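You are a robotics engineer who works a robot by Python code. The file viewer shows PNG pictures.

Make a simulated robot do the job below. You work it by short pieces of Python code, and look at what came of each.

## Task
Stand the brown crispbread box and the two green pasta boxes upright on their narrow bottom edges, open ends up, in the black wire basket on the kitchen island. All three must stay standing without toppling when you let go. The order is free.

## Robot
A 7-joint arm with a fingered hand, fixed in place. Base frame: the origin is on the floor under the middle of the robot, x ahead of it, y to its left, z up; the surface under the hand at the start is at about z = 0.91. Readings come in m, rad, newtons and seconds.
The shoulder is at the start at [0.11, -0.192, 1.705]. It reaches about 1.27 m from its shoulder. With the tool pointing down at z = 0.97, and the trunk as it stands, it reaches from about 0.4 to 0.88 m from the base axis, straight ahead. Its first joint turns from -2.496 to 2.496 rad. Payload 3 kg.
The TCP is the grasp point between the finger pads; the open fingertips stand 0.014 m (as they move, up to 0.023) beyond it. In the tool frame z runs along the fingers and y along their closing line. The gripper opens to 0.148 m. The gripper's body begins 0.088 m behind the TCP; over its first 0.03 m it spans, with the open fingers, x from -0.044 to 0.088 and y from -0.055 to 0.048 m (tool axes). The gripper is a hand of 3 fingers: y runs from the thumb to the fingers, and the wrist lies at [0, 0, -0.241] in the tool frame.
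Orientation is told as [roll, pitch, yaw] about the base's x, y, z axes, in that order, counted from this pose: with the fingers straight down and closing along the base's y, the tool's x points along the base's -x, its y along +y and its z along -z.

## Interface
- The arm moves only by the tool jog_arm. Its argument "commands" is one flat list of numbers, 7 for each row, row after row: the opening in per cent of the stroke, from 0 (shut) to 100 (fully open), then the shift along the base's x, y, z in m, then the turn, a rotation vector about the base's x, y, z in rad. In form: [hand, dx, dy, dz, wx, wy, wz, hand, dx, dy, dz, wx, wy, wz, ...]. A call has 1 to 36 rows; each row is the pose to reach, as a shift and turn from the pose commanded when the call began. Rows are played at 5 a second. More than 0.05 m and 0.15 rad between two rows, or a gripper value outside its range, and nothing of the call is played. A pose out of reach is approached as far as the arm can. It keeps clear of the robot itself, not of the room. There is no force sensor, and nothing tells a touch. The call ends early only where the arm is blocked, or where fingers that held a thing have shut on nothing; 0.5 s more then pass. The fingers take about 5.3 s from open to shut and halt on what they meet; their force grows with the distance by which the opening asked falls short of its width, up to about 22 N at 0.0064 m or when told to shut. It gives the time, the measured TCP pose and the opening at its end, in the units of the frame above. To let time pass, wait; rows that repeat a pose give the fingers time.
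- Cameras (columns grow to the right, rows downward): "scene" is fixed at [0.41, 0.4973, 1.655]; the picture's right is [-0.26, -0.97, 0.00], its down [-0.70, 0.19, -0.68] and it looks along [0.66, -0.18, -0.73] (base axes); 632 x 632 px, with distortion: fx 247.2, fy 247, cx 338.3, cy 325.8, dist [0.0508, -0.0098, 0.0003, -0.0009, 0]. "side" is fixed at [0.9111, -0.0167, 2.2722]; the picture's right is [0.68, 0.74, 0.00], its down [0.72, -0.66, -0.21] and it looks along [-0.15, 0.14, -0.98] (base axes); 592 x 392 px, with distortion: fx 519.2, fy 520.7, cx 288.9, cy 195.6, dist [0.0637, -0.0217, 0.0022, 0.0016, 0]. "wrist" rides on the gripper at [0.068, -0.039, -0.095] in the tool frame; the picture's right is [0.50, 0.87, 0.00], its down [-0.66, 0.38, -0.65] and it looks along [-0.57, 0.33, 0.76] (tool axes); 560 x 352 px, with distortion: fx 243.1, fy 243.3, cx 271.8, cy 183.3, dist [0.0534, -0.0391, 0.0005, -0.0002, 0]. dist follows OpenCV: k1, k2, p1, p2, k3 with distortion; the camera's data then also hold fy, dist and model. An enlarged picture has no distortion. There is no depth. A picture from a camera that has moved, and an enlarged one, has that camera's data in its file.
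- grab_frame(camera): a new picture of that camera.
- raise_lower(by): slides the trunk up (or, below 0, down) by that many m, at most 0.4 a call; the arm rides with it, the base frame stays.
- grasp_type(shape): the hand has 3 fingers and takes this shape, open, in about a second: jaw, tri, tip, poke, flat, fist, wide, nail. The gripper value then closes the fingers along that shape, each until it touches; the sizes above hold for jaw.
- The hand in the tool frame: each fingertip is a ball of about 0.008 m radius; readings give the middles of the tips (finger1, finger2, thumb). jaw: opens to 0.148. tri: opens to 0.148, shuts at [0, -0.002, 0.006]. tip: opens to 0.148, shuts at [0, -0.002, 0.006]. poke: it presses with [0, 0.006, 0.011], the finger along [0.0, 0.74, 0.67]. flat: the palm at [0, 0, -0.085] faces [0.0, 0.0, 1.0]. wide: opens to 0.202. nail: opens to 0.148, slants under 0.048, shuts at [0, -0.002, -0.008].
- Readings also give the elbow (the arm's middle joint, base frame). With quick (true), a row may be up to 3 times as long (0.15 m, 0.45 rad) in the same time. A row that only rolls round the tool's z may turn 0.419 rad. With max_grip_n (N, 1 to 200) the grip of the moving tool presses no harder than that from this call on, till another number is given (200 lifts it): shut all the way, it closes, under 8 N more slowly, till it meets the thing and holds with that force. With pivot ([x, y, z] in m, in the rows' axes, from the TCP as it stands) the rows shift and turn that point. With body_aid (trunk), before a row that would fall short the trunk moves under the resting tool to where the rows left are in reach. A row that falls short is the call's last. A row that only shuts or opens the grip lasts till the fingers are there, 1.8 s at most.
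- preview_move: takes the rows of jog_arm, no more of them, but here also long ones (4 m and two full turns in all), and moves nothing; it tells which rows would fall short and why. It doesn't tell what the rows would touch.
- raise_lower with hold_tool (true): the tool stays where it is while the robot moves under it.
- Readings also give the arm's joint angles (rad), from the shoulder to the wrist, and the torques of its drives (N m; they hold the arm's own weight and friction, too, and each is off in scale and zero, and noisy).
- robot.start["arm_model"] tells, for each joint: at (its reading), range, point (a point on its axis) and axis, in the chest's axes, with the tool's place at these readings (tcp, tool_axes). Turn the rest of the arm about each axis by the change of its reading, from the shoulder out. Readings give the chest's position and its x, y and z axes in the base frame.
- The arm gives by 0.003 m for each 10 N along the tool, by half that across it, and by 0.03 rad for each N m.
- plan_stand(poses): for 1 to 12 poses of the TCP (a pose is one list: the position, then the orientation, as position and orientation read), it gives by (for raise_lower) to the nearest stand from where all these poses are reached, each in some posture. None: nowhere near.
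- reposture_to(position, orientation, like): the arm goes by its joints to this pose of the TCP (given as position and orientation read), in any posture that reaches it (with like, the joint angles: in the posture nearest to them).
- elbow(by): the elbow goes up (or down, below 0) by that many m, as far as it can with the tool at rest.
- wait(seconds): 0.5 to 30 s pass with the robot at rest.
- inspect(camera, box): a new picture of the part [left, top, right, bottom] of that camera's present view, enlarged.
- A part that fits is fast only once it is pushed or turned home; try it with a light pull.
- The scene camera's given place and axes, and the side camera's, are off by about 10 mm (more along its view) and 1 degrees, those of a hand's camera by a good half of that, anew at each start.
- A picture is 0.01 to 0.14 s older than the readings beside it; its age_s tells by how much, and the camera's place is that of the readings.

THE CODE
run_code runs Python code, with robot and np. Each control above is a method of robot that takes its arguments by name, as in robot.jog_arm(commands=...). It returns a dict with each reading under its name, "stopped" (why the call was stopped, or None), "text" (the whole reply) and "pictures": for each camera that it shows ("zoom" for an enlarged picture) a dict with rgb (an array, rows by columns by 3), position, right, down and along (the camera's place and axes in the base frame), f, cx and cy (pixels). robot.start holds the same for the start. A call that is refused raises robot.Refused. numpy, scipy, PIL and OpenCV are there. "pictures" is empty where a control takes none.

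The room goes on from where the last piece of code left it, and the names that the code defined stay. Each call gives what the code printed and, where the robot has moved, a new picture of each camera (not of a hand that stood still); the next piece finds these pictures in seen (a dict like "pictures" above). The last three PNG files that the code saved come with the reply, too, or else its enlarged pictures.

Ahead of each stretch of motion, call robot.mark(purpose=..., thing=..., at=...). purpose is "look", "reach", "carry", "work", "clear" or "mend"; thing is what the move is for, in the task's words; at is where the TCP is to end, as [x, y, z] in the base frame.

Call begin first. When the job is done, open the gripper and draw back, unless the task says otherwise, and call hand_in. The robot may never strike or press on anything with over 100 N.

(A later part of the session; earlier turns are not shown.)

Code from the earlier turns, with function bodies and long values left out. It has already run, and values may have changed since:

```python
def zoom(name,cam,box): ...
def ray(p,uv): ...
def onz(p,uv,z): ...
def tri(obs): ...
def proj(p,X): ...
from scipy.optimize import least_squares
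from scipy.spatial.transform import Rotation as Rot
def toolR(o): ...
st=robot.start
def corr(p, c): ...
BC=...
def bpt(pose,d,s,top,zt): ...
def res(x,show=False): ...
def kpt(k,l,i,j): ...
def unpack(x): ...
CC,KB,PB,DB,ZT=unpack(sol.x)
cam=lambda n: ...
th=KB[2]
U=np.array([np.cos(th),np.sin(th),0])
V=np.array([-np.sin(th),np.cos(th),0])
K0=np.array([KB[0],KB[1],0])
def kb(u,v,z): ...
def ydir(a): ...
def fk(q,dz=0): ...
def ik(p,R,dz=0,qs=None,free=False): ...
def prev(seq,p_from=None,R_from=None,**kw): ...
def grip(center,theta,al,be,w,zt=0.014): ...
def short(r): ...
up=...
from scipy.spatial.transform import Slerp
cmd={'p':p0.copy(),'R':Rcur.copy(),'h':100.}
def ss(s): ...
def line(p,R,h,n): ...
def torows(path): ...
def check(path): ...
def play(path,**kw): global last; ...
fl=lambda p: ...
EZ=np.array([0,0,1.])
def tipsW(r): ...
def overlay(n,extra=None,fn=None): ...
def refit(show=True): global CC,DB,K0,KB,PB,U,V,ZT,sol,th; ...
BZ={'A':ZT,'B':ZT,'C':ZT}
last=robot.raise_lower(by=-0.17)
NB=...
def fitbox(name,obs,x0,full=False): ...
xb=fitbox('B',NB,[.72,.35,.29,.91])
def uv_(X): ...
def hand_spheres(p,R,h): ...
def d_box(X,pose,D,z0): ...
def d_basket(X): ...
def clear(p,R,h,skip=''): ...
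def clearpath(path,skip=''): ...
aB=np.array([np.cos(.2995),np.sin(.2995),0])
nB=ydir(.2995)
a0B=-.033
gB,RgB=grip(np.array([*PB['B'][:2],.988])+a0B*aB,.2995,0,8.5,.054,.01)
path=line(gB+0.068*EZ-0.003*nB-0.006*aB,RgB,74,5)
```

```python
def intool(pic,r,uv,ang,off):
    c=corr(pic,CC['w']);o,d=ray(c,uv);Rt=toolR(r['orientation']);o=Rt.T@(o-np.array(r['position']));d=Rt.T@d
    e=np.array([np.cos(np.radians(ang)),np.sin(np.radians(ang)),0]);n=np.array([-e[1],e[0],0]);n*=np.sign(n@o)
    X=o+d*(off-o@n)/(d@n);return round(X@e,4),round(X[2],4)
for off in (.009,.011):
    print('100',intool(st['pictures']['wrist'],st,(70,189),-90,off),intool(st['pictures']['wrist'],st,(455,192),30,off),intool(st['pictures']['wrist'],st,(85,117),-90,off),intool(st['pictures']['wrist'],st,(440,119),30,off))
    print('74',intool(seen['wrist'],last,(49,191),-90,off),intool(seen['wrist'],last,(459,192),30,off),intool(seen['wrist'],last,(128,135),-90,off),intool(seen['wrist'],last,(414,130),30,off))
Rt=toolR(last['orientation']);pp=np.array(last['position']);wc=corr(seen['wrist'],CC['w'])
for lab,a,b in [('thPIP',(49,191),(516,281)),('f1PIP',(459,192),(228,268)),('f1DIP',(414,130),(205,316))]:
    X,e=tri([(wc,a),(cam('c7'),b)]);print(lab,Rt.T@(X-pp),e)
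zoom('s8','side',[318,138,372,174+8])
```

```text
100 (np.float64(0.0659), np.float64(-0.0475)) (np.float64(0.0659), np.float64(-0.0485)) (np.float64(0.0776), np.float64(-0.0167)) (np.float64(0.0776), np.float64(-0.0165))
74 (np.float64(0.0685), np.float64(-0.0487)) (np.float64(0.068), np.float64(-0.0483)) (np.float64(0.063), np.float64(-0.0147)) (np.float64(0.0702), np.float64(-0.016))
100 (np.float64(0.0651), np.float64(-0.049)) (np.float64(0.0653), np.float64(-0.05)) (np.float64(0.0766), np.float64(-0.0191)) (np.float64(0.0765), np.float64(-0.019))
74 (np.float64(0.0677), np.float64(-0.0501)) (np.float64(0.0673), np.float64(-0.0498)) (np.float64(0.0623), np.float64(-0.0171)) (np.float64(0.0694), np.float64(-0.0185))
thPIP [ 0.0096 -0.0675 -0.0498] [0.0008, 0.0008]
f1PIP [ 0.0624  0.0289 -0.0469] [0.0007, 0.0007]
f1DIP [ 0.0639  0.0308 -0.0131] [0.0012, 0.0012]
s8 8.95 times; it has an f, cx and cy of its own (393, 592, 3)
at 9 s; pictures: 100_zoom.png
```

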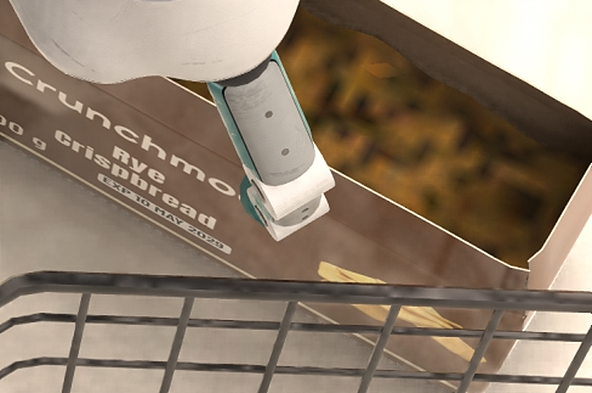

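```python
def hand_spheres(p,R,h):
    r=0.008+0.074*h/100-0.0005
    J=[(0.042,-0.088,.011),(np.interp(h,[40,60,74,85,100],[.062,.066,.068,.0685,.066]),-0.048,.0128),(np.interp(h,[40,74,100],[.052,.070,.0775]),-0.015,.011),(r+.001,0.006,.0085)]
    S=[]
    for nm,a in [('f1',30),('f2',150),('th',-90)]:
        d=np.array([np.cos(np.radians(a)),np.sin(np.radians(a)),0])
        for i in range(3):
            for t in np.linspace(0,1,7):
                q=np.array(J[i])*(1-t)+np.array(J[i+1])*t;S.append((nm,p+R@(d*q[0]+[0,0,q[1]]),q[2] if t in (0,1) else min(q[2],.01)))
    S.append(('cam',p+R@np.array([.073,-.042,-.102]),.016));S.append(('palm',p+R@np.array([0,0,-.13]),.05))
    return S
a0B=-.037
gB,_=grip(np.array([*PB['B'][:2],.991])+a0B*aB,.2995,0,8.5,.054,.006)
err=np.array(last['position'])-cmd['p']
W=[(.061,-.005,-.001,74),(.046,-.007,.001,74),(.029,-.009,.003,74),(.014,-.009,.003,74),(.004,-.005,.002,74),(0,0,.001,70)]
tp=[(gB+z*EZ+a*aB+n*nB,RgB,h) for z,a,n,h in W]
for w in tp: print(clear(*w,'C'))
path=[(p-err,R,h) for p,R,h in tp]
if check(path):
    robot.mark(purpose='reach',thing='brown crispbread box',at=fl(gB))
    play(path)
    zoom('s7','side',[285,108,400,184]);overlay('s7')
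    zoom('c7','scene',[325,355,425,455]);overlay('c7')
    zoom('w7','wrist',[0,0,560,352]);overlay('w7')
```

```text
{'K': (0.0084, 'f2'), 'A': (0.0045, 'th'), 'B': (0.0109, 'f2')}
{'K': (0.0091, 'f2'), 'A': (0.003, 'th'), 'B': (0.0065, 'f2')}
{'K': (0.0094, 'f2'), 'A': (0.0014, 'th'), 'B': (0.0045, 'f2')}
{'K': (0.0073, 'f2'), 'A': (0.0014, 'th'), 'B': (0.0045, 'f2')}
{'K': (0.0053, 'f2'), 'A': (0.0029, 'cam'), 'B': (0.0055, 'f2')}
{'K': (0.0029, 'f2'), 'A': (0.0072, 'cam'), 'B': (0.0051, 'f2')}
6 rows; max step 0.017 0.0 every row is in reach
clock: 10.9
position: [0.6905, 0.3312, 0.9955]
orientation: [0.072, 0.131, -0.742]
gripper_width: 0.1018
shape: jaw
fingertips: [[0.0516, 0.0294, 0.0058], [-0.0513, 0.029, 0.0059], [-0.0005, -0.0602, 0.0063]]
joint angles: [0.099, 0.506, -0.52, 0.012, 0.077, -0.503, 0.11]
joint torques: [1.43, 16.65, -0.6, 5.0, 0.49, 0.08, 0.08]
elbow: [0.5565, 0.0795, 1.3338]
joints allow a turn about the tool's z of: [2.967, -2.967]
trunk travel left (down, up): [-0.653, 0.237]
chest position: [0.0033, -0.0, 1.4544]
chest axes: [[1.0, -0.0001, -0.002], [0.0001, 1.0, 0.0002], [0.002, -0.0002, 1.0]]
stopped: None err [-0.0019 -0.0004  0.0024] [-0.0001  0.0037  0.0012]
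s7 5.17 times; it has an f, cx and cy of its own (393, 592, 3)
c7 6.35 times; it has an f, cx and cy of its own (632, 632, 3)
w7 0.90 times; it has an f, cx and cy of its own (350, 560, 3)
at 11 s; pictures: scene, wrist, side, s7_o.png, c7_o.png, w7_o.png
```

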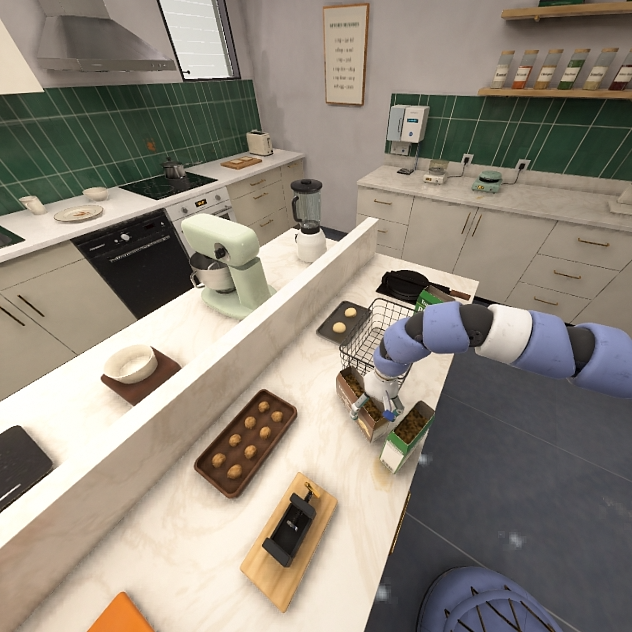

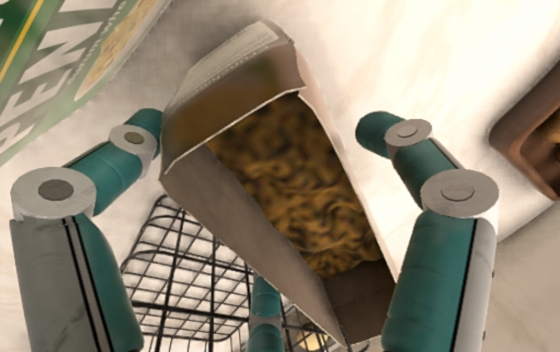

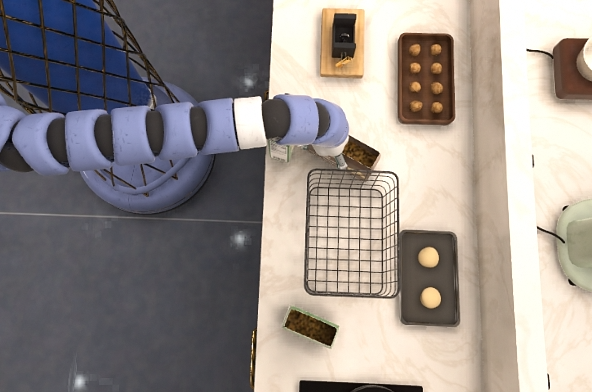

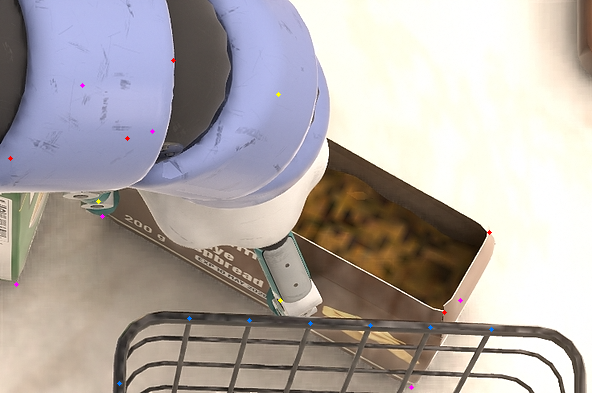

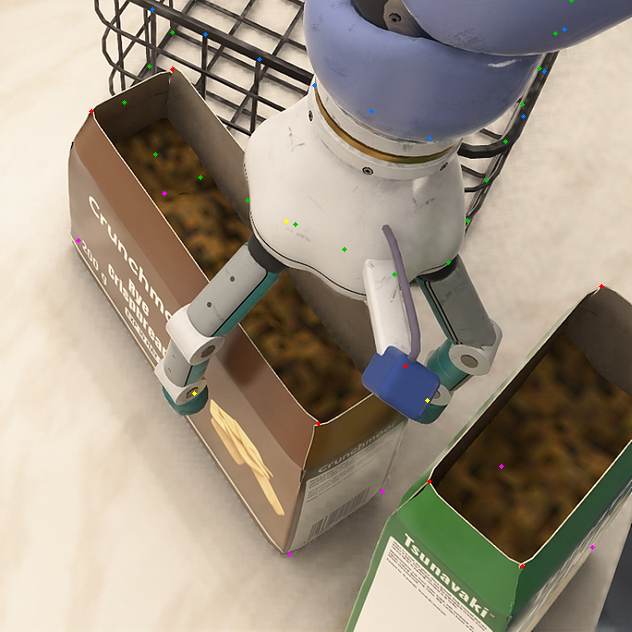

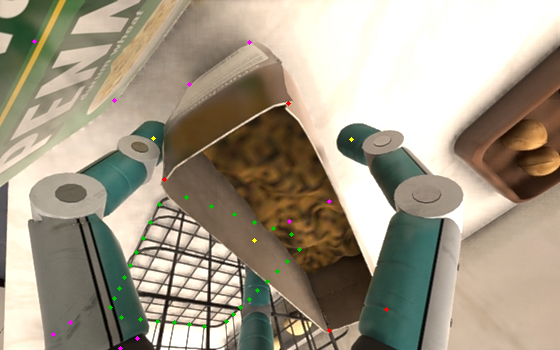

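```python
robot.mark(purpose='reach',thing='brown crispbread box',at=fl(gB))
play([(cmd['p'],cmd['R'],35)],max_grip_n=14)
T=tipsW(last)-np.array([*PB['B'][:2],0]);print(np.c_[T@aB,T@nB,T[:,2]])
zoom('s7','side',[285,108,400,184]);overlay('s7')
zoom('c7','scene',[325,355,425,455]);overlay('c7')
zoom('w7','wrist',[0,0,560,352]);overlay('w7')
```

```text
clock: 12.6
position: [0.6904, 0.3313, 0.9955]
orientation: [0.075, 0.128, -0.738]
gripper_width: 0.0682
shape: jaw
fingertips: [[0.0455, 0.0267, 0.0065], [-0.0301, 0.0091, 0.0035], [-0.0005, -0.0403, 0.0047]]
joint angles: [0.098, 0.508, -0.52, 0.012, 0.077, -0.501, 0.11]
joint torques: [1.21, 16.95, -0.6, 6.22, 0.47, 0.52, 0.15]
elbow: [0.5543, 0.0815, 1.3325]
joints allow a turn about the tool's z of: [2.967, -2.967]
trunk travel left (down, up): [-0.653, 0.237]
chest position: [0.0033, -0.0, 1.4544]
chest axes: [[1.0, 0.0, -0.002], [0.0, 1.0, 0.0002], [0.002, -0.0002, 1.0]]
stopped: None err [-0.002  -0.0003  0.0024] [ 0.0001 -0.0005  0.0048]
[[-0.0369  0.0404  0.9969]
 [-0.014  -0.0334  0.9889]
 [-0.0716 -0.0326  0.9878]]
s7 5.17 times; it has an f, cx and cy of its own (393, 592, 3)
c7 6.35 times; it has an f, cx and cy of its own (632, 632, 3)
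w7 0.90 times; it has an f, cx and cy of its own (350, 560, 3)
at 13 s; pictures: scene, wrist, side, s7_o.png, c7_o.png, w7_o.png
```

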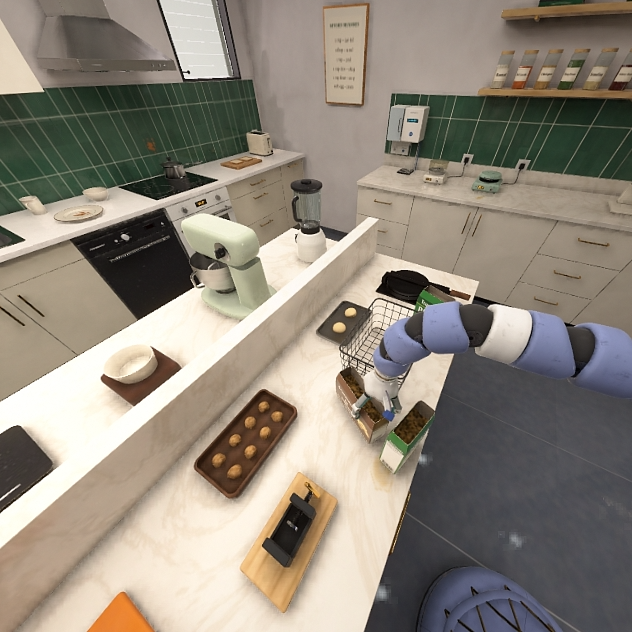

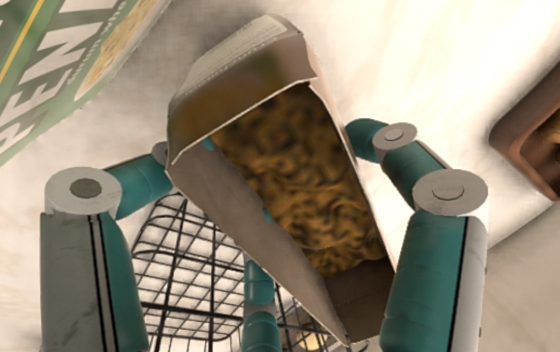

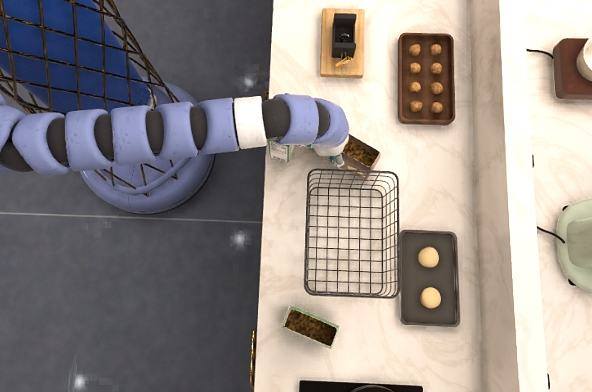

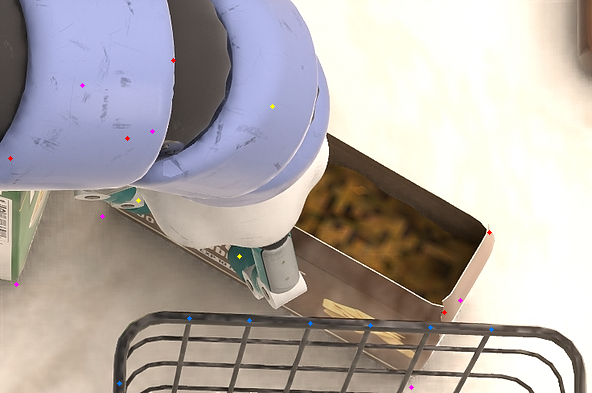

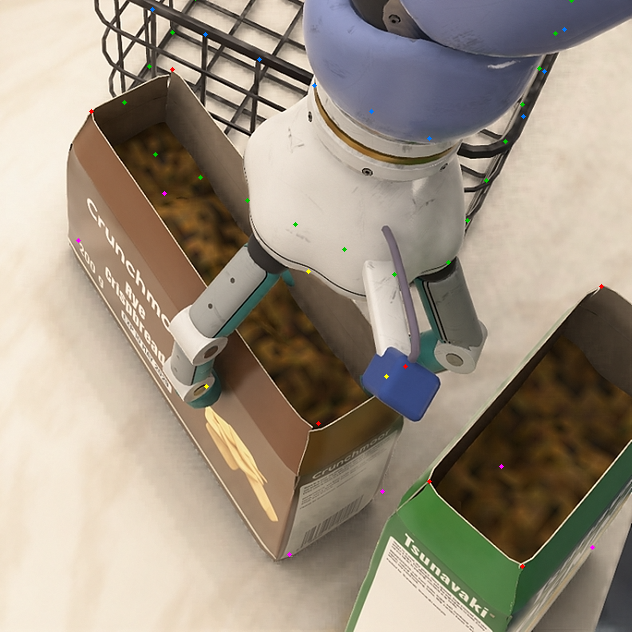

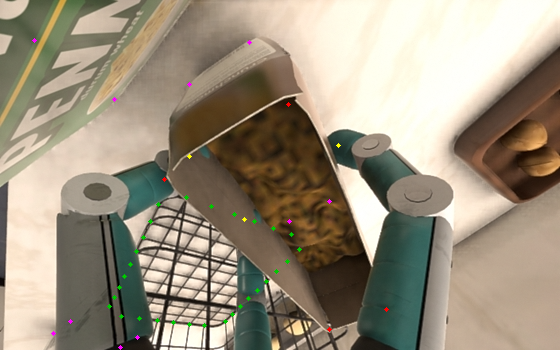

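```python
pB,RpB=grip(kb(-.02+a0B,.028,0.996),th,0,8.5,.054,.006)
s0=cmd['p'].copy();n=8
path=[(s0+0.175*ss(i/n)*EZ+0.018*ss(i/n*2)*nB,cmd['R'],35) for i in range(1,n+1)]
if check(path):
    robot.mark(purpose='carry',thing='brown crispbread box',at=fl(pB))
    play(path)
    zoom('s7','side',[285,78,420,168])
    zoom('c7','scene',[305,325,425,445])
    zoom('w7','wrist',[0,0,560,352])
```

```text
8 rows; max step 0.032 0.0 every row is in reach
clock: 14.7
position: [0.6852, 0.3496, 1.17]
orientation: [0.075, 0.131, -0.741]
gripper_width: 0.0665
shape: jaw
fingertips: [[0.0443, 0.0258, 0.0061], [-0.0284, 0.0092, 0.0039], [0.0001, -0.0386, 0.0049]]
joint angles: [0.012, 0.539, -0.473, 0.108, 0.173, -0.648, 0.178]
joint torques: [0.45, 20.46, 1.0, 9.35, 0.65, 1.18, 0.09]
elbow: [0.5525, 0.0933, 1.4175]
joints allow a turn about the tool's z of: [2.793, -3.142]
trunk travel left (down, up): [-0.653, 0.237]
chest position: [0.0035, 0.0002, 1.4543]
chest axes: [[1.0, 0.0, -0.0021], [0.0, 1.0, 0.0001], [0.0021, -0.0001, 1.0]]
stopped: None err [-0.0018  0.0008  0.0019] [0.0021 0.0017 0.0018]
s7 4.38 times; it has an f, cx and cy of its own (393, 592, 3)
c7 5.29 times; it has an f, cx and cy of its own (632, 632, 3)
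w7 0.90 times; it has an f, cx and cy of its own (350, 560, 3)
at 15 s; pictures: scene, wrist, side, 114_zoom.png, 115_zoom.png, 116_zoom.png
```

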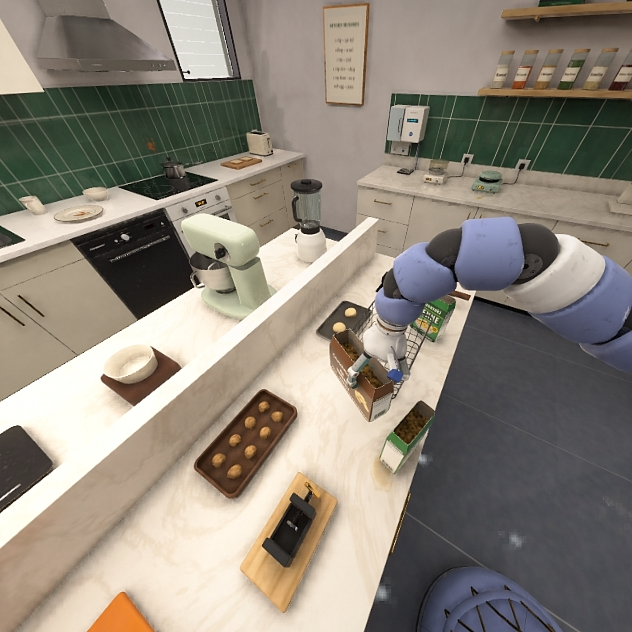

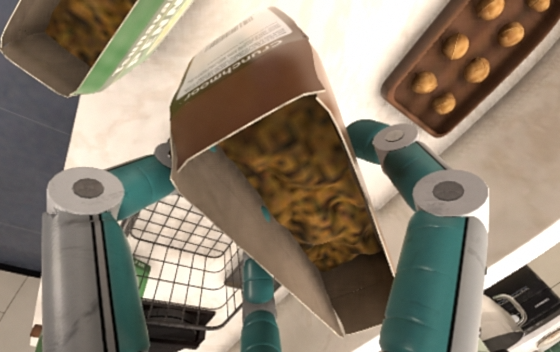

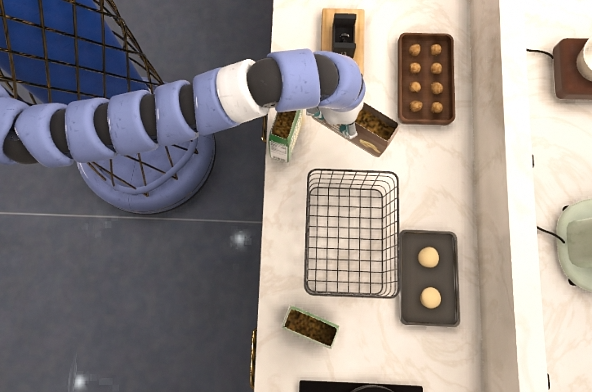

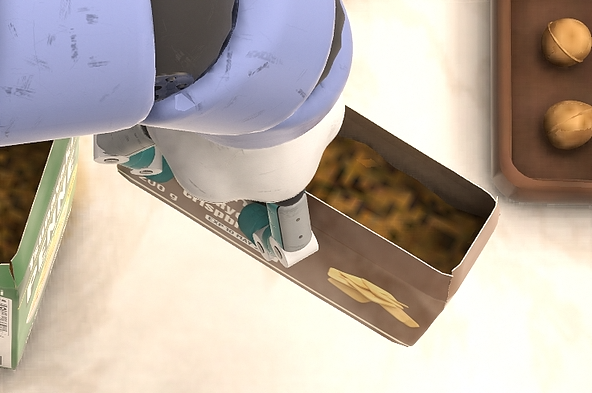

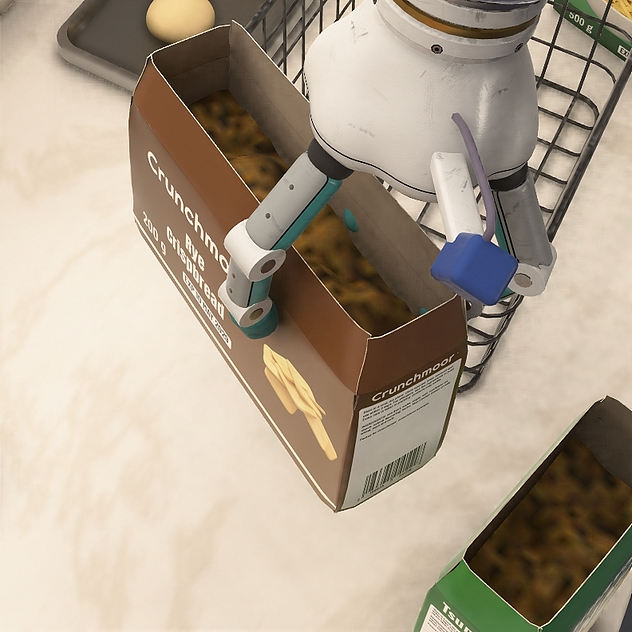

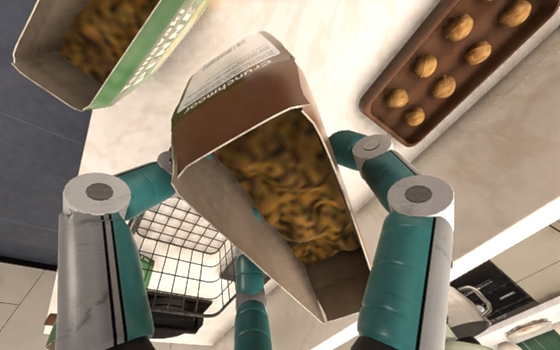

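```python
NB=[('B2',1,'s7',(450,274)),('B1',1,'s7',(499,196)),('B2',0,'s7',(411,347)),
('B4',1,'c7',(369,337)),('B3',1,'c7',(461,294)),('B1',1,'c7',(149,54)),('B2',1,'c7',(232,21)),('B4',0,'c7',(337,513)),('B3',0,'c7',(437,456)),('B1',0,'c7',(134,224)),
('B4',1,'w7',(305,104)),('B3',1,'w7',(173,179)),('B2',1,'w7',(326,323))]
xb=fitbox('B',NB,[.72,.37,.29,1.08],True);print(xb,np.degrees(xb[[2,4,5]]))
def inhand(x,r):
    Rt=toolR(r['orientation']);Rb=Rot.from_euler('xyz',[x[4],x[5],x[2]]).as_matrix()
    return Rt.T@(np.array([x[0],x[1],x[3]])-np.array(r['position'])),Rt.T@Rb
def toolfor(ih,pos,ang):
    R=Rot.from_euler('z',ang).as_matrix()@ih[1].T
    return np.array(pos)-R@ih[0],R
ihB=inhand(xb,last)
pB,RpB=toolfor(ihB,kb(-.018,.028,.915),th);print(pB,uv_(pB),RpB[:,2]@U,RpB[:,2]@V)
print(clear(pB,RpB,70,'B'))
print(short(prev([(pB+up,RpB),(pB+up/2,RpB),(pB,RpB),(pB+.005*V,RpB),(pB+.01*V,RpB)],cmd['p'],cmd['R'])))
```

```text
res px [ 2.  1. -1.  2. -1. -1.  3.  1.  5. -6. -1.  1. -0.  1.  1. -0. -2.  0.  1. -5.  1.  0.  2. -2.  1. -0.]
[0.7111 0.3773 0.2759 1.0854 0.0453 0.0379] [15.8093  2.5935  2.1688]
[0.8619 0.2586 0.9991] [-0.0537  0.0122  0.9991] 0.032629979927664726 0.10533079703974654
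{'K': (0.0121, 'f1'), 'A': (0.1432, 'th'), 'C': (0.1862, 'f2')}
would fall short: row 4, 5 (row 4: the arm can't take that pose from this posture; short by 0.005 m and 0.0 rad; no clear posture reaches the last pose from here; it does
at 15 s; pictures: scene, wrist, side
```

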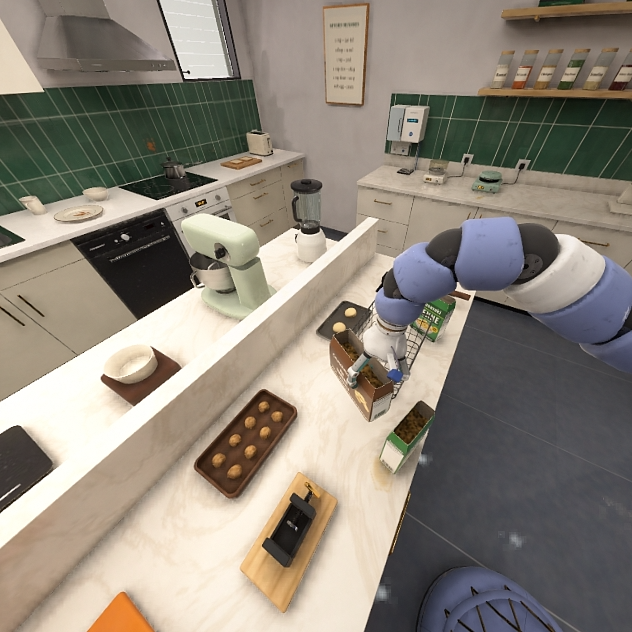

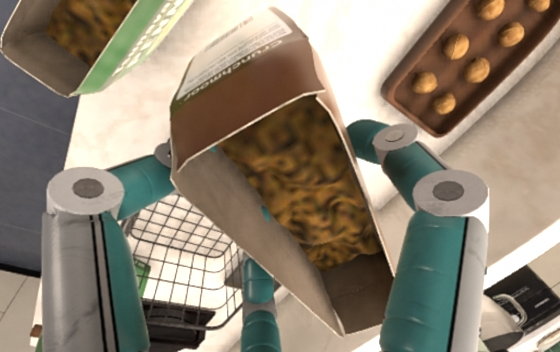

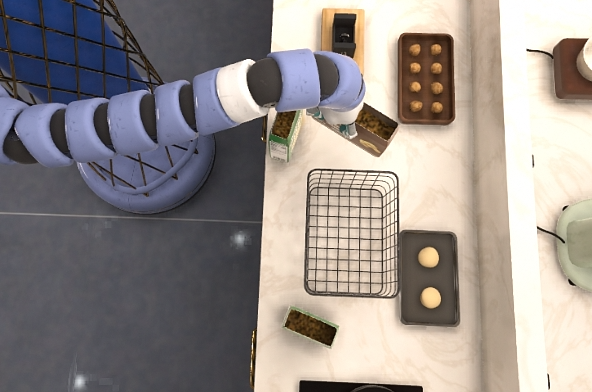

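```python
def boxpts(name,ih,p,R):
    D=DB[name];L=[]
    for z in np.linspace(0,D[4],9):
        for t in np.linspace(-1,1,7):
            for s in (-1,1): L+=[[t*D[0]/2,s*D[1]/2,z],[s*D[0]/2,t*D[1]/2,z]]
    return p+(np.array(L)@ih[1].T+ih[0])@R.T
def loadclear(name,ih,path):
    o={}
    prevw=(cmd['p'],cmd['R'])
    for i,(p,R,h) in enumerate(path):
        for pp in ((p+prevw[0])/2,p):
            X=boxpts(name,ih,pp,R)
            o['K']=min(o.get('K',(9,0)),(round(float(min(d_basket(x) for x in X)),4),i))
            for b in 'ABC':
                if b!=name:o[b]=min(o.get(b,(9,0)),(round(float(min(d_box(x,PB[b],DB[b],BZ[b]) for x in X)),4),i))
        prevw=(p,R)
    return o
def arc(p,R,h,n,th_=(0,1),tz=(0,1),tr=None,thand=(0,1),bump=None):
    sl=Slerp([0,1],Rot.from_matrix([cmd['R'],R]));tr=tr or th_;out=[];d=np.array(p)-cmd['p']
    f=lambda t,ab:ss((t-ab[0])/(ab[1]-ab[0]))
    for i in range(1,n+1):
        t=i/n;q=cmd['p']+np.r_[d[:2]*f(t,th_),0]
        if bump: q[2]+=bump[0]*f(t,bump[1])+(d[2]-bump[0])*f(t,tz)
        else: q[2]+=d[2]*f(t,tz)
        out.append((q,sl(f(t,tr)).as_matrix(),cmd['h']+(h-cmd['h'])*float(np.clip((t-thand[0])/(thand[1]-thand[0]),0,1))))
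    return out
Rroll=Rot.from_rotvec(U*np.radians(1.3)).as_matrix()
RpB=Rroll@toolfor(ihB,kb(-.018,.028,.9155),th)[1];pB=kb(-.018,.028,.9155)-RpB@ihB[0]
err=np.array(last['position'])-cmd['p']
path=arc(pB+0.025*EZ-err,RpB,35,20,th_=(0,.62),tz=(.52,1))
print(loadclear('B',ihB,path),clearpath(path,'B'))
if check(path):
    robot.mark(purpose='carry',thing='brown crispbread box',at=fl(pB))
    play(path)
    zoom('s7','side',[270,160,450,280])
    zoom('c7','scene',[325,285,445,405])
    zoom('w7','wrist',[0,0,560,352])
```

```text
{'K': (0.0209, 1), 'A': (0.0355, 0), 'C': (0.1397, 16)} {'K': ((0.026, 'th'), 19), 'A': ((0.0767, 'th'), 0), 'C': ((0.1891, 'f2'), 16)}
20 rows; max step 0.024 0.128 every row is in reach
clock: 19.3
position: [0.8603, 0.2579, 1.0235]
orientation: [0.094, 0.094, -1.801]
gripper_width: 0.0665
shape: jaw
fingertips: [[0.0452, 0.0243, 0.0064], [-0.0283, 0.0093, 0.0039], [0.0001, -0.0386, 0.0049]]
joint angles: [-0.25, 0.532, -0.199, 0.0, -0.003, -0.489, 0.887]
joint torques: [0.54, 30.61, -0.16, 9.84, 0.07, 1.2, -0.04]
elbow: [0.6177, 0.0817, 1.3579]
joints allow a turn about the tool's z of: [2.269, -3.84]
trunk travel left (down, up): [-0.653, 0.237]
chest position: [0.003, 0.0005, 1.4541]
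chest axes: [[1.0, 0.0, -0.0024], [0.0, 1.0, 0.0001], [0.0024, -0.0001, 1.0]]
stopped: None err [-0.0021  0.0014  0.0011] [ 0.0024  0.0009 -0.0005]
s7 3.29 times; it has an f, cx and cy of its own (393, 592, 3)
c7 5.29 times; it has an f, cx and cy of its own (632, 632, 3)
w7 0.90 times; it has an f, cx and cy of its own (350, 560, 3)
at 19 s; pictures: scene, wrist, side, 122_zoom.png, 123_zoom.png, 124_zoom.png
```

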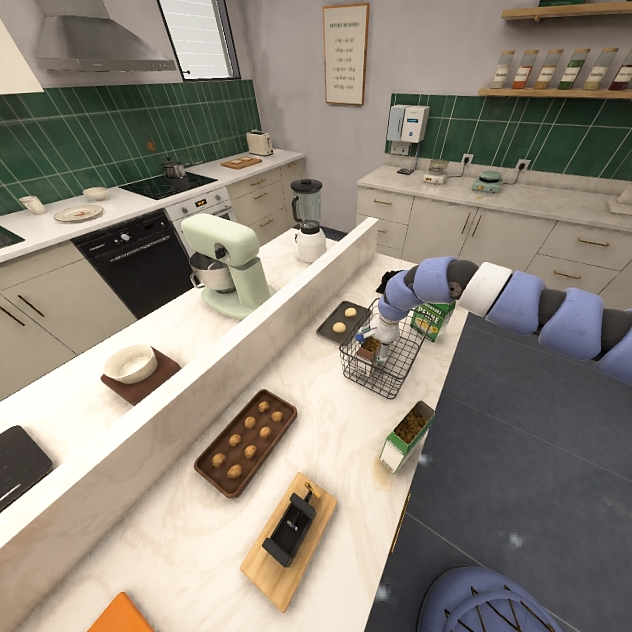

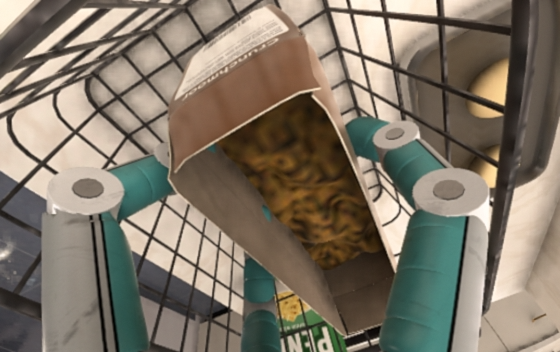

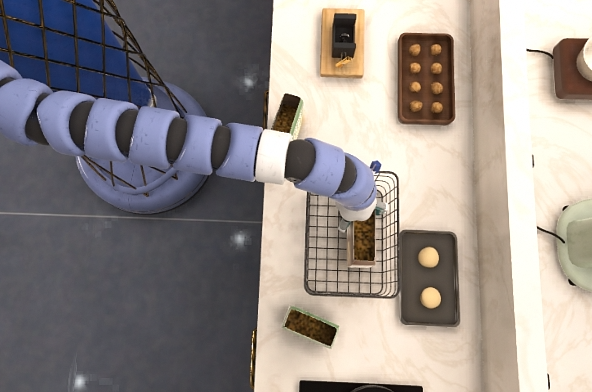

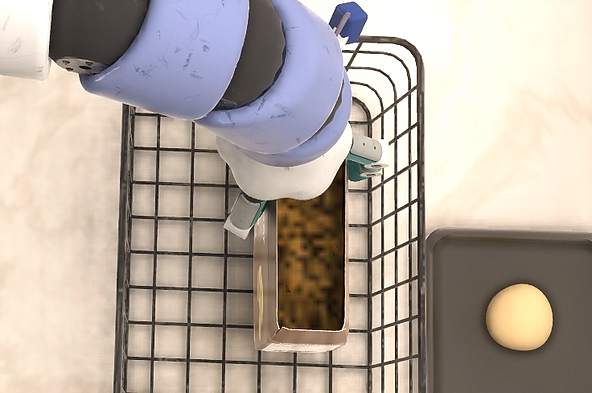

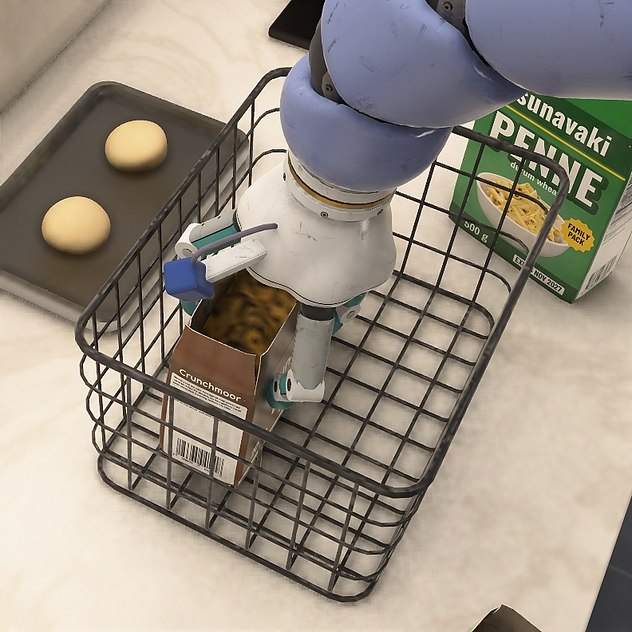

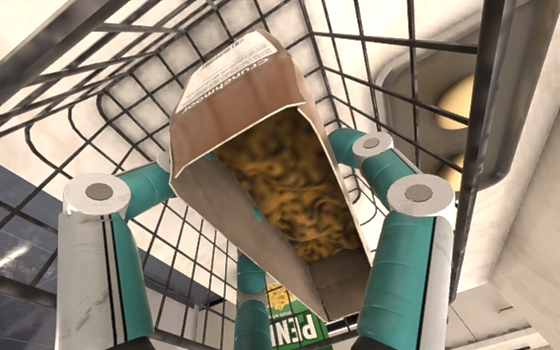

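```python
NB=[('B2',1,'s7',(280,328)),('B1',1,'s7',(343,330)),('B2',0,'s7',(254,349)),
('B4',1,'c7',(189,326)),('B3',1,'c7',(259,356)),('B4',0,'c7',(159,452)),('B3',0,'c7',(237,487)),
('B4',1,'w7',(302,100)),('B3',1,'w7',(171,182)),('B2',1,'w7',(328,321))]
xb=fitbox('B',NB,[.9,.24,th,.94],True);print(xb,np.degrees(xb[[2,4,5]]),uv_([xb[0],xb[1],xb[3]]))
dzB=xb[3]-0.9145
path=line(cmd['p']-dzB*EZ,cmd['R'],35,5)
if 0.02<dzB<0.032 and check(path):
    robot.mark(purpose='carry',thing='brown crispbread box',at=fl(path[-1][0]))
    play(path)
    zoom('s7','side',[270,160,450,280])
    zoom('c7','scene',[335,325,405,395])
    zoom('w7','wrist',[0,0,560,352])
```

```text
res px [-0.  1.  1.  1.  1. -1. -2. -1. -1.  1.  2.  0. -0.  2.  1.  3. -2. -3. -0.  1.]
[ 0.8973  0.2472 -0.7782  0.9383  0.0145  0.014 ] [-44.587    0.8321   0.8013] [-0.0206  0.0293  0.9383]
5 rows; max step 0.007 0.0 every row is in reach
clock: 20.5
position: [0.8597, 0.2575, 1.0021]
orientation: [0.093, 0.092, -1.803]
gripper_width: 0.0666
shape: jaw
fingertips: [[0.0458, 0.0252, 0.006], [-0.0283, 0.0093, 0.0039], [0.0001, -0.0386, 0.0049]]
joint angles: [-0.286, 0.52, -0.175, 0.003, -0.016, -0.48, 0.873]
joint torques: [0.5, 24.8, 0.68, 6.83, -0.01, 0.46, 0.06]
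elbow: [0.616, 0.0845, 1.3408]
joints allow a turn about the tool's z of: [2.269, -3.84]
trunk travel left (down, up): [-0.653, 0.237]
chest position: [0.0028, 0.0006, 1.4541]
chest axes: [[1.0, -0.0001, -0.0023], [0.0001, 1.0, 0.0], [0.0023, 0.0, 1.0]]
stopped: None err [-0.0027  0.001   0.0035] [ 0.0007  0.0023 -0.0025]
s7 3.29 times; it has an f, cx and cy of its own (393, 592, 3)
c7 9.05 times; it has an f, cx and cy of its own (632, 632, 3)
w7 0.90 times; it has an f, cx and cy of its own (350, 560, 3)
at 21 s; pictures: scene, wrist, side, 128_zoom.png, 129_zoom.png, 130_zoom.png
```

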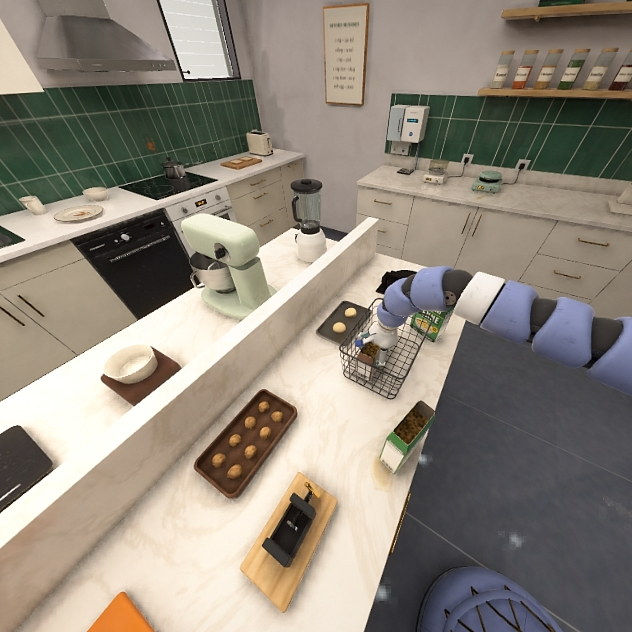

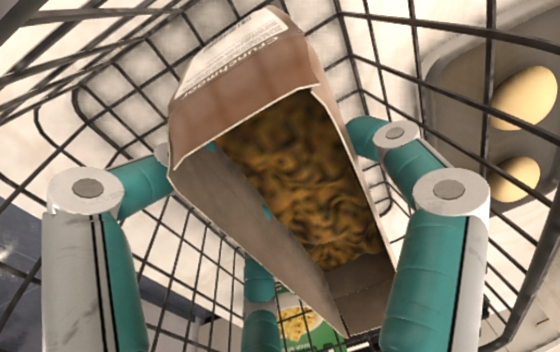

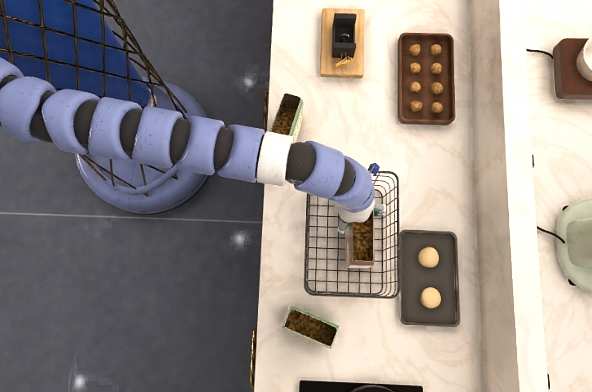

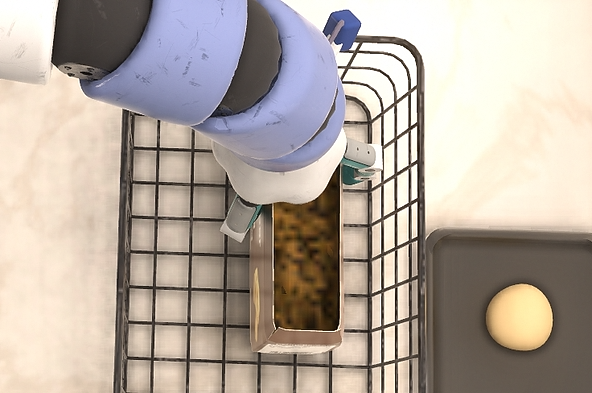

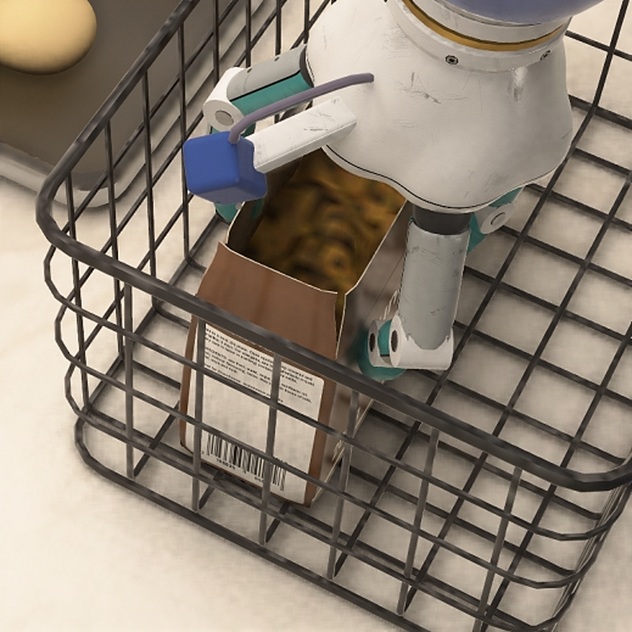

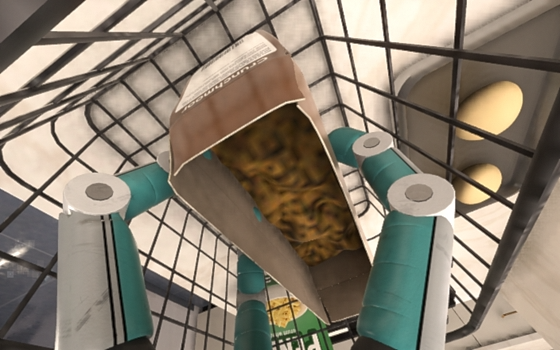

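```python
robot.mark(purpose='clear',thing='brown crispbread box',at=fl(cmd['p']))
play([(cmd['p'],cmd['R'],74)])
print([uv_(t) for t in tipsW(last)])
zoom('s7','side',[270,160,450,280])
zoom('c7','scene',[335,325,405,395])
zoom('w7','wrist',[0,0,560,352])
```

```text
clock: 21.9
position: [0.8609, 0.2571, 0.9991]
orientation: [0.093, 0.092, -1.803]
gripper_width: 0.1125
shape: jaw
fingertips: [[0.0553, 0.0324, 0.0061], [-0.0554, 0.0312, 0.0056], [0.0006, -0.0627, 0.0051]]
joint angles: [-0.302, 0.518, -0.164, 0.005, -0.017, -0.482, 0.866]
joint torques: [1.65, 25.52, 0.34, 6.06, 0.23, 0.24, 0.0]
elbow: [0.6182, 0.0886, 1.3399]
joints allow a turn about the tool's z of: [2.269, -3.84]
trunk travel left (down, up): [-0.653, 0.237]
chest position: [0.0028, 0.0004, 1.4541]
chest axes: [[1.0, 0.0, -0.0022], [0.0, 1.0, 0.0001], [0.0022, -0.0001, 1.0]]
stopped: None err [-0.0015  0.0006  0.0005] [ 0.0007  0.0023 -0.0025]
[array([-0.0545,  0.0749,  1.0011]), array([ 0.0025, -0.0196,  0.9913]), array([-0.1068, -0.0207,  0.9883])]
s7 3.29 times; it has an f, cx and cy of its own (393, 592, 3)
c7 9.05 times; it has an f, cx and cy of its own (632, 632, 3)
w7 0.90 times; it has an f, cx and cy of its own (350, 560, 3)
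at 22 s; pictures: scene, wrist, side, 133_zoom.png, 134_zoom.png, 135_zoom.png
```

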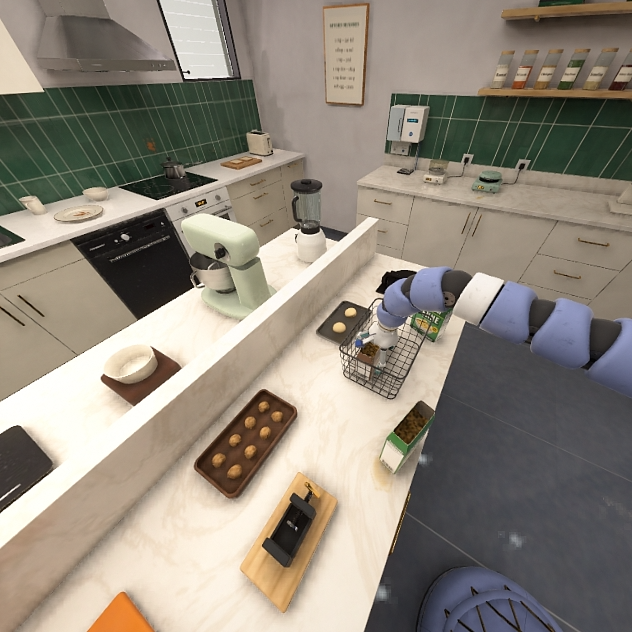

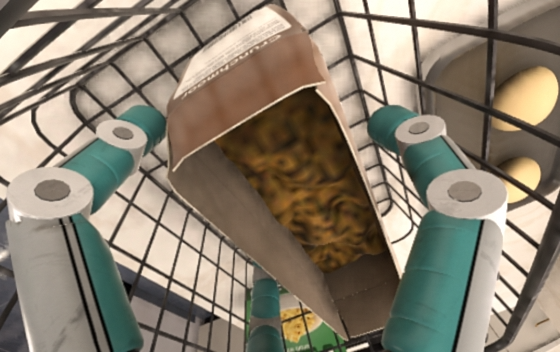

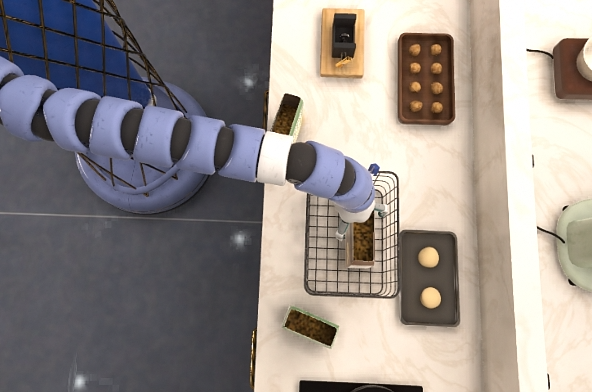

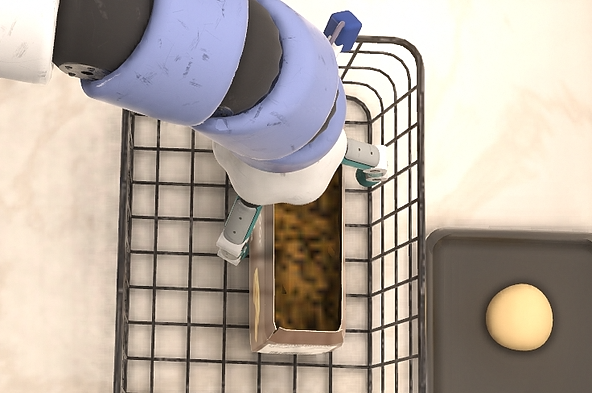

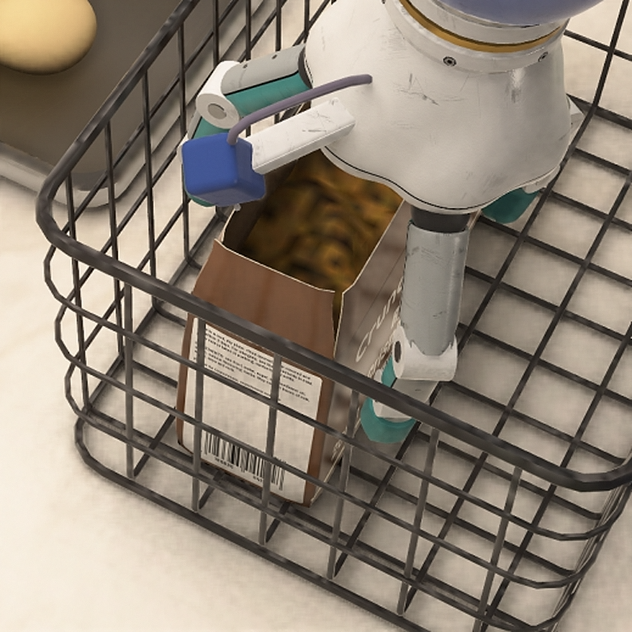

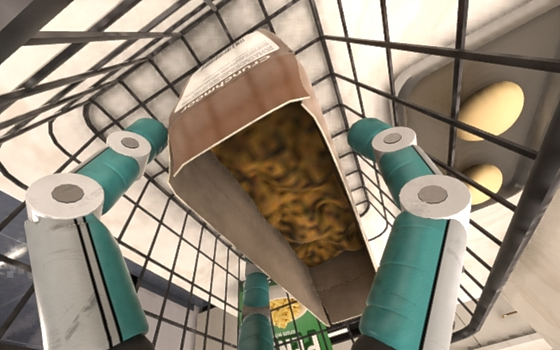

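```python
X=kb(-.0206,.028,0);PB['B']=np.array([X[0],X[1],-.778]);BZ['B']=.9165
aC=np.array([np.cos(PB['C'][2]),np.sin(PB['C'][2]),0]);nC=ydir(PB['C'][2])
gC,RgC=grip([*PB['C'][:2],1.053],PB['C'][2],12,0,.05,.006)
pC,RpC=grip(kb(.064,-.038,1.058),th,12,0,.05,.006)
print(gC,clear(gC,RgC,76),clear(pC,RpC,72,'C'))
err=np.array([-.002,.0006,.0015])
path=arc(gC+.088*EZ-err-.002*nC,RgC,78,18,th_=(.2,1),tz=(.75,1),bump=(.165,(0,.45)))
print(clearpath(path))
print(short(prev([(p,R) for p,R,h in path]+[(gC,RgC),(gC+up,RgC),(pC+up,RpC),(pC,RpC),(pC+.01*V,RpC)],cmd['p'],cmd['R'])))
if check(path):
    robot.mark(purpose='reach',thing='green pasta box',at=fl(gC))
    play(path)
    zoom('s7','side',[270,160,450,280]);overlay('s7')
    zoom('c7','scene',[385,255,485,355]);overlay('c7')
    zoom('w7','wrist',[0,0,560,352]);overlay('w7')
```

```text
[ 0.9828 -0.0186  1.0589] {'K': (0.0059, 'f1'), 'A': (0.3432, 'cam'), 'B': (0.1114, 'f1'), 'C': (0.0079, 'th')} {'K': (0.0115, 'th'), 'A': (0.1966, 'th'), 'B': (0.0073, 'f1')}
{'K': ((0.0122, 'f1'), 0), 'A': ((0.142, 'th'), 0), 'B': ((0.0109, 'f2'), 0), 'C': ((0.0239, 'th'), 16)}
every row is in reach
18 rows; max step 0.032 0.124 every row is in reach
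clock: 26.7
position: [0.9844, -0.0189, 1.1466]
orientation: [0.185, -0.101, -0.625]
gripper_width: 0.1145
shape: jaw
fingertips: [[0.0557, 0.033, 0.0063], [-0.0564, 0.0317, 0.006], [-0.0002, -0.0649, 0.0063]]
joint angles: [0.197, 0.571, -0.251, 0.031, 0.098, -0.536, -0.634]
joint torques: [0.11, 24.19, 1.15, 7.05, 0.26, 0.37, 0.09]
elbow: [0.6762, -0.1305, 1.4286]
joints allow a turn about the tool's z of: [3.84, -2.269]
trunk travel left (down, up): [-0.653, 0.237]
chest position: [0.0041, -0.0015, 1.4538]
chest axes: [[1.0, 0.0, -0.0025], [0.0, 1.0, 0.001], [0.0025, -0.001, 1.0]]
stopped: None err [-0.0012  0.0021  0.0012] [0.0042 0.0008 0.0024]
s7 3.29 times; it has an f, cx and cy of its own (393, 592, 3)
c7 6.34 times; it has an f, cx and cy of its own (632, 632, 3)
w7 0.90 times; it has an f, cx and cy of its own (350, 560, 3)
at 27 s; pictures: scene, wrist, side, s7_o.png, c7_o.png, w7_o.png
```

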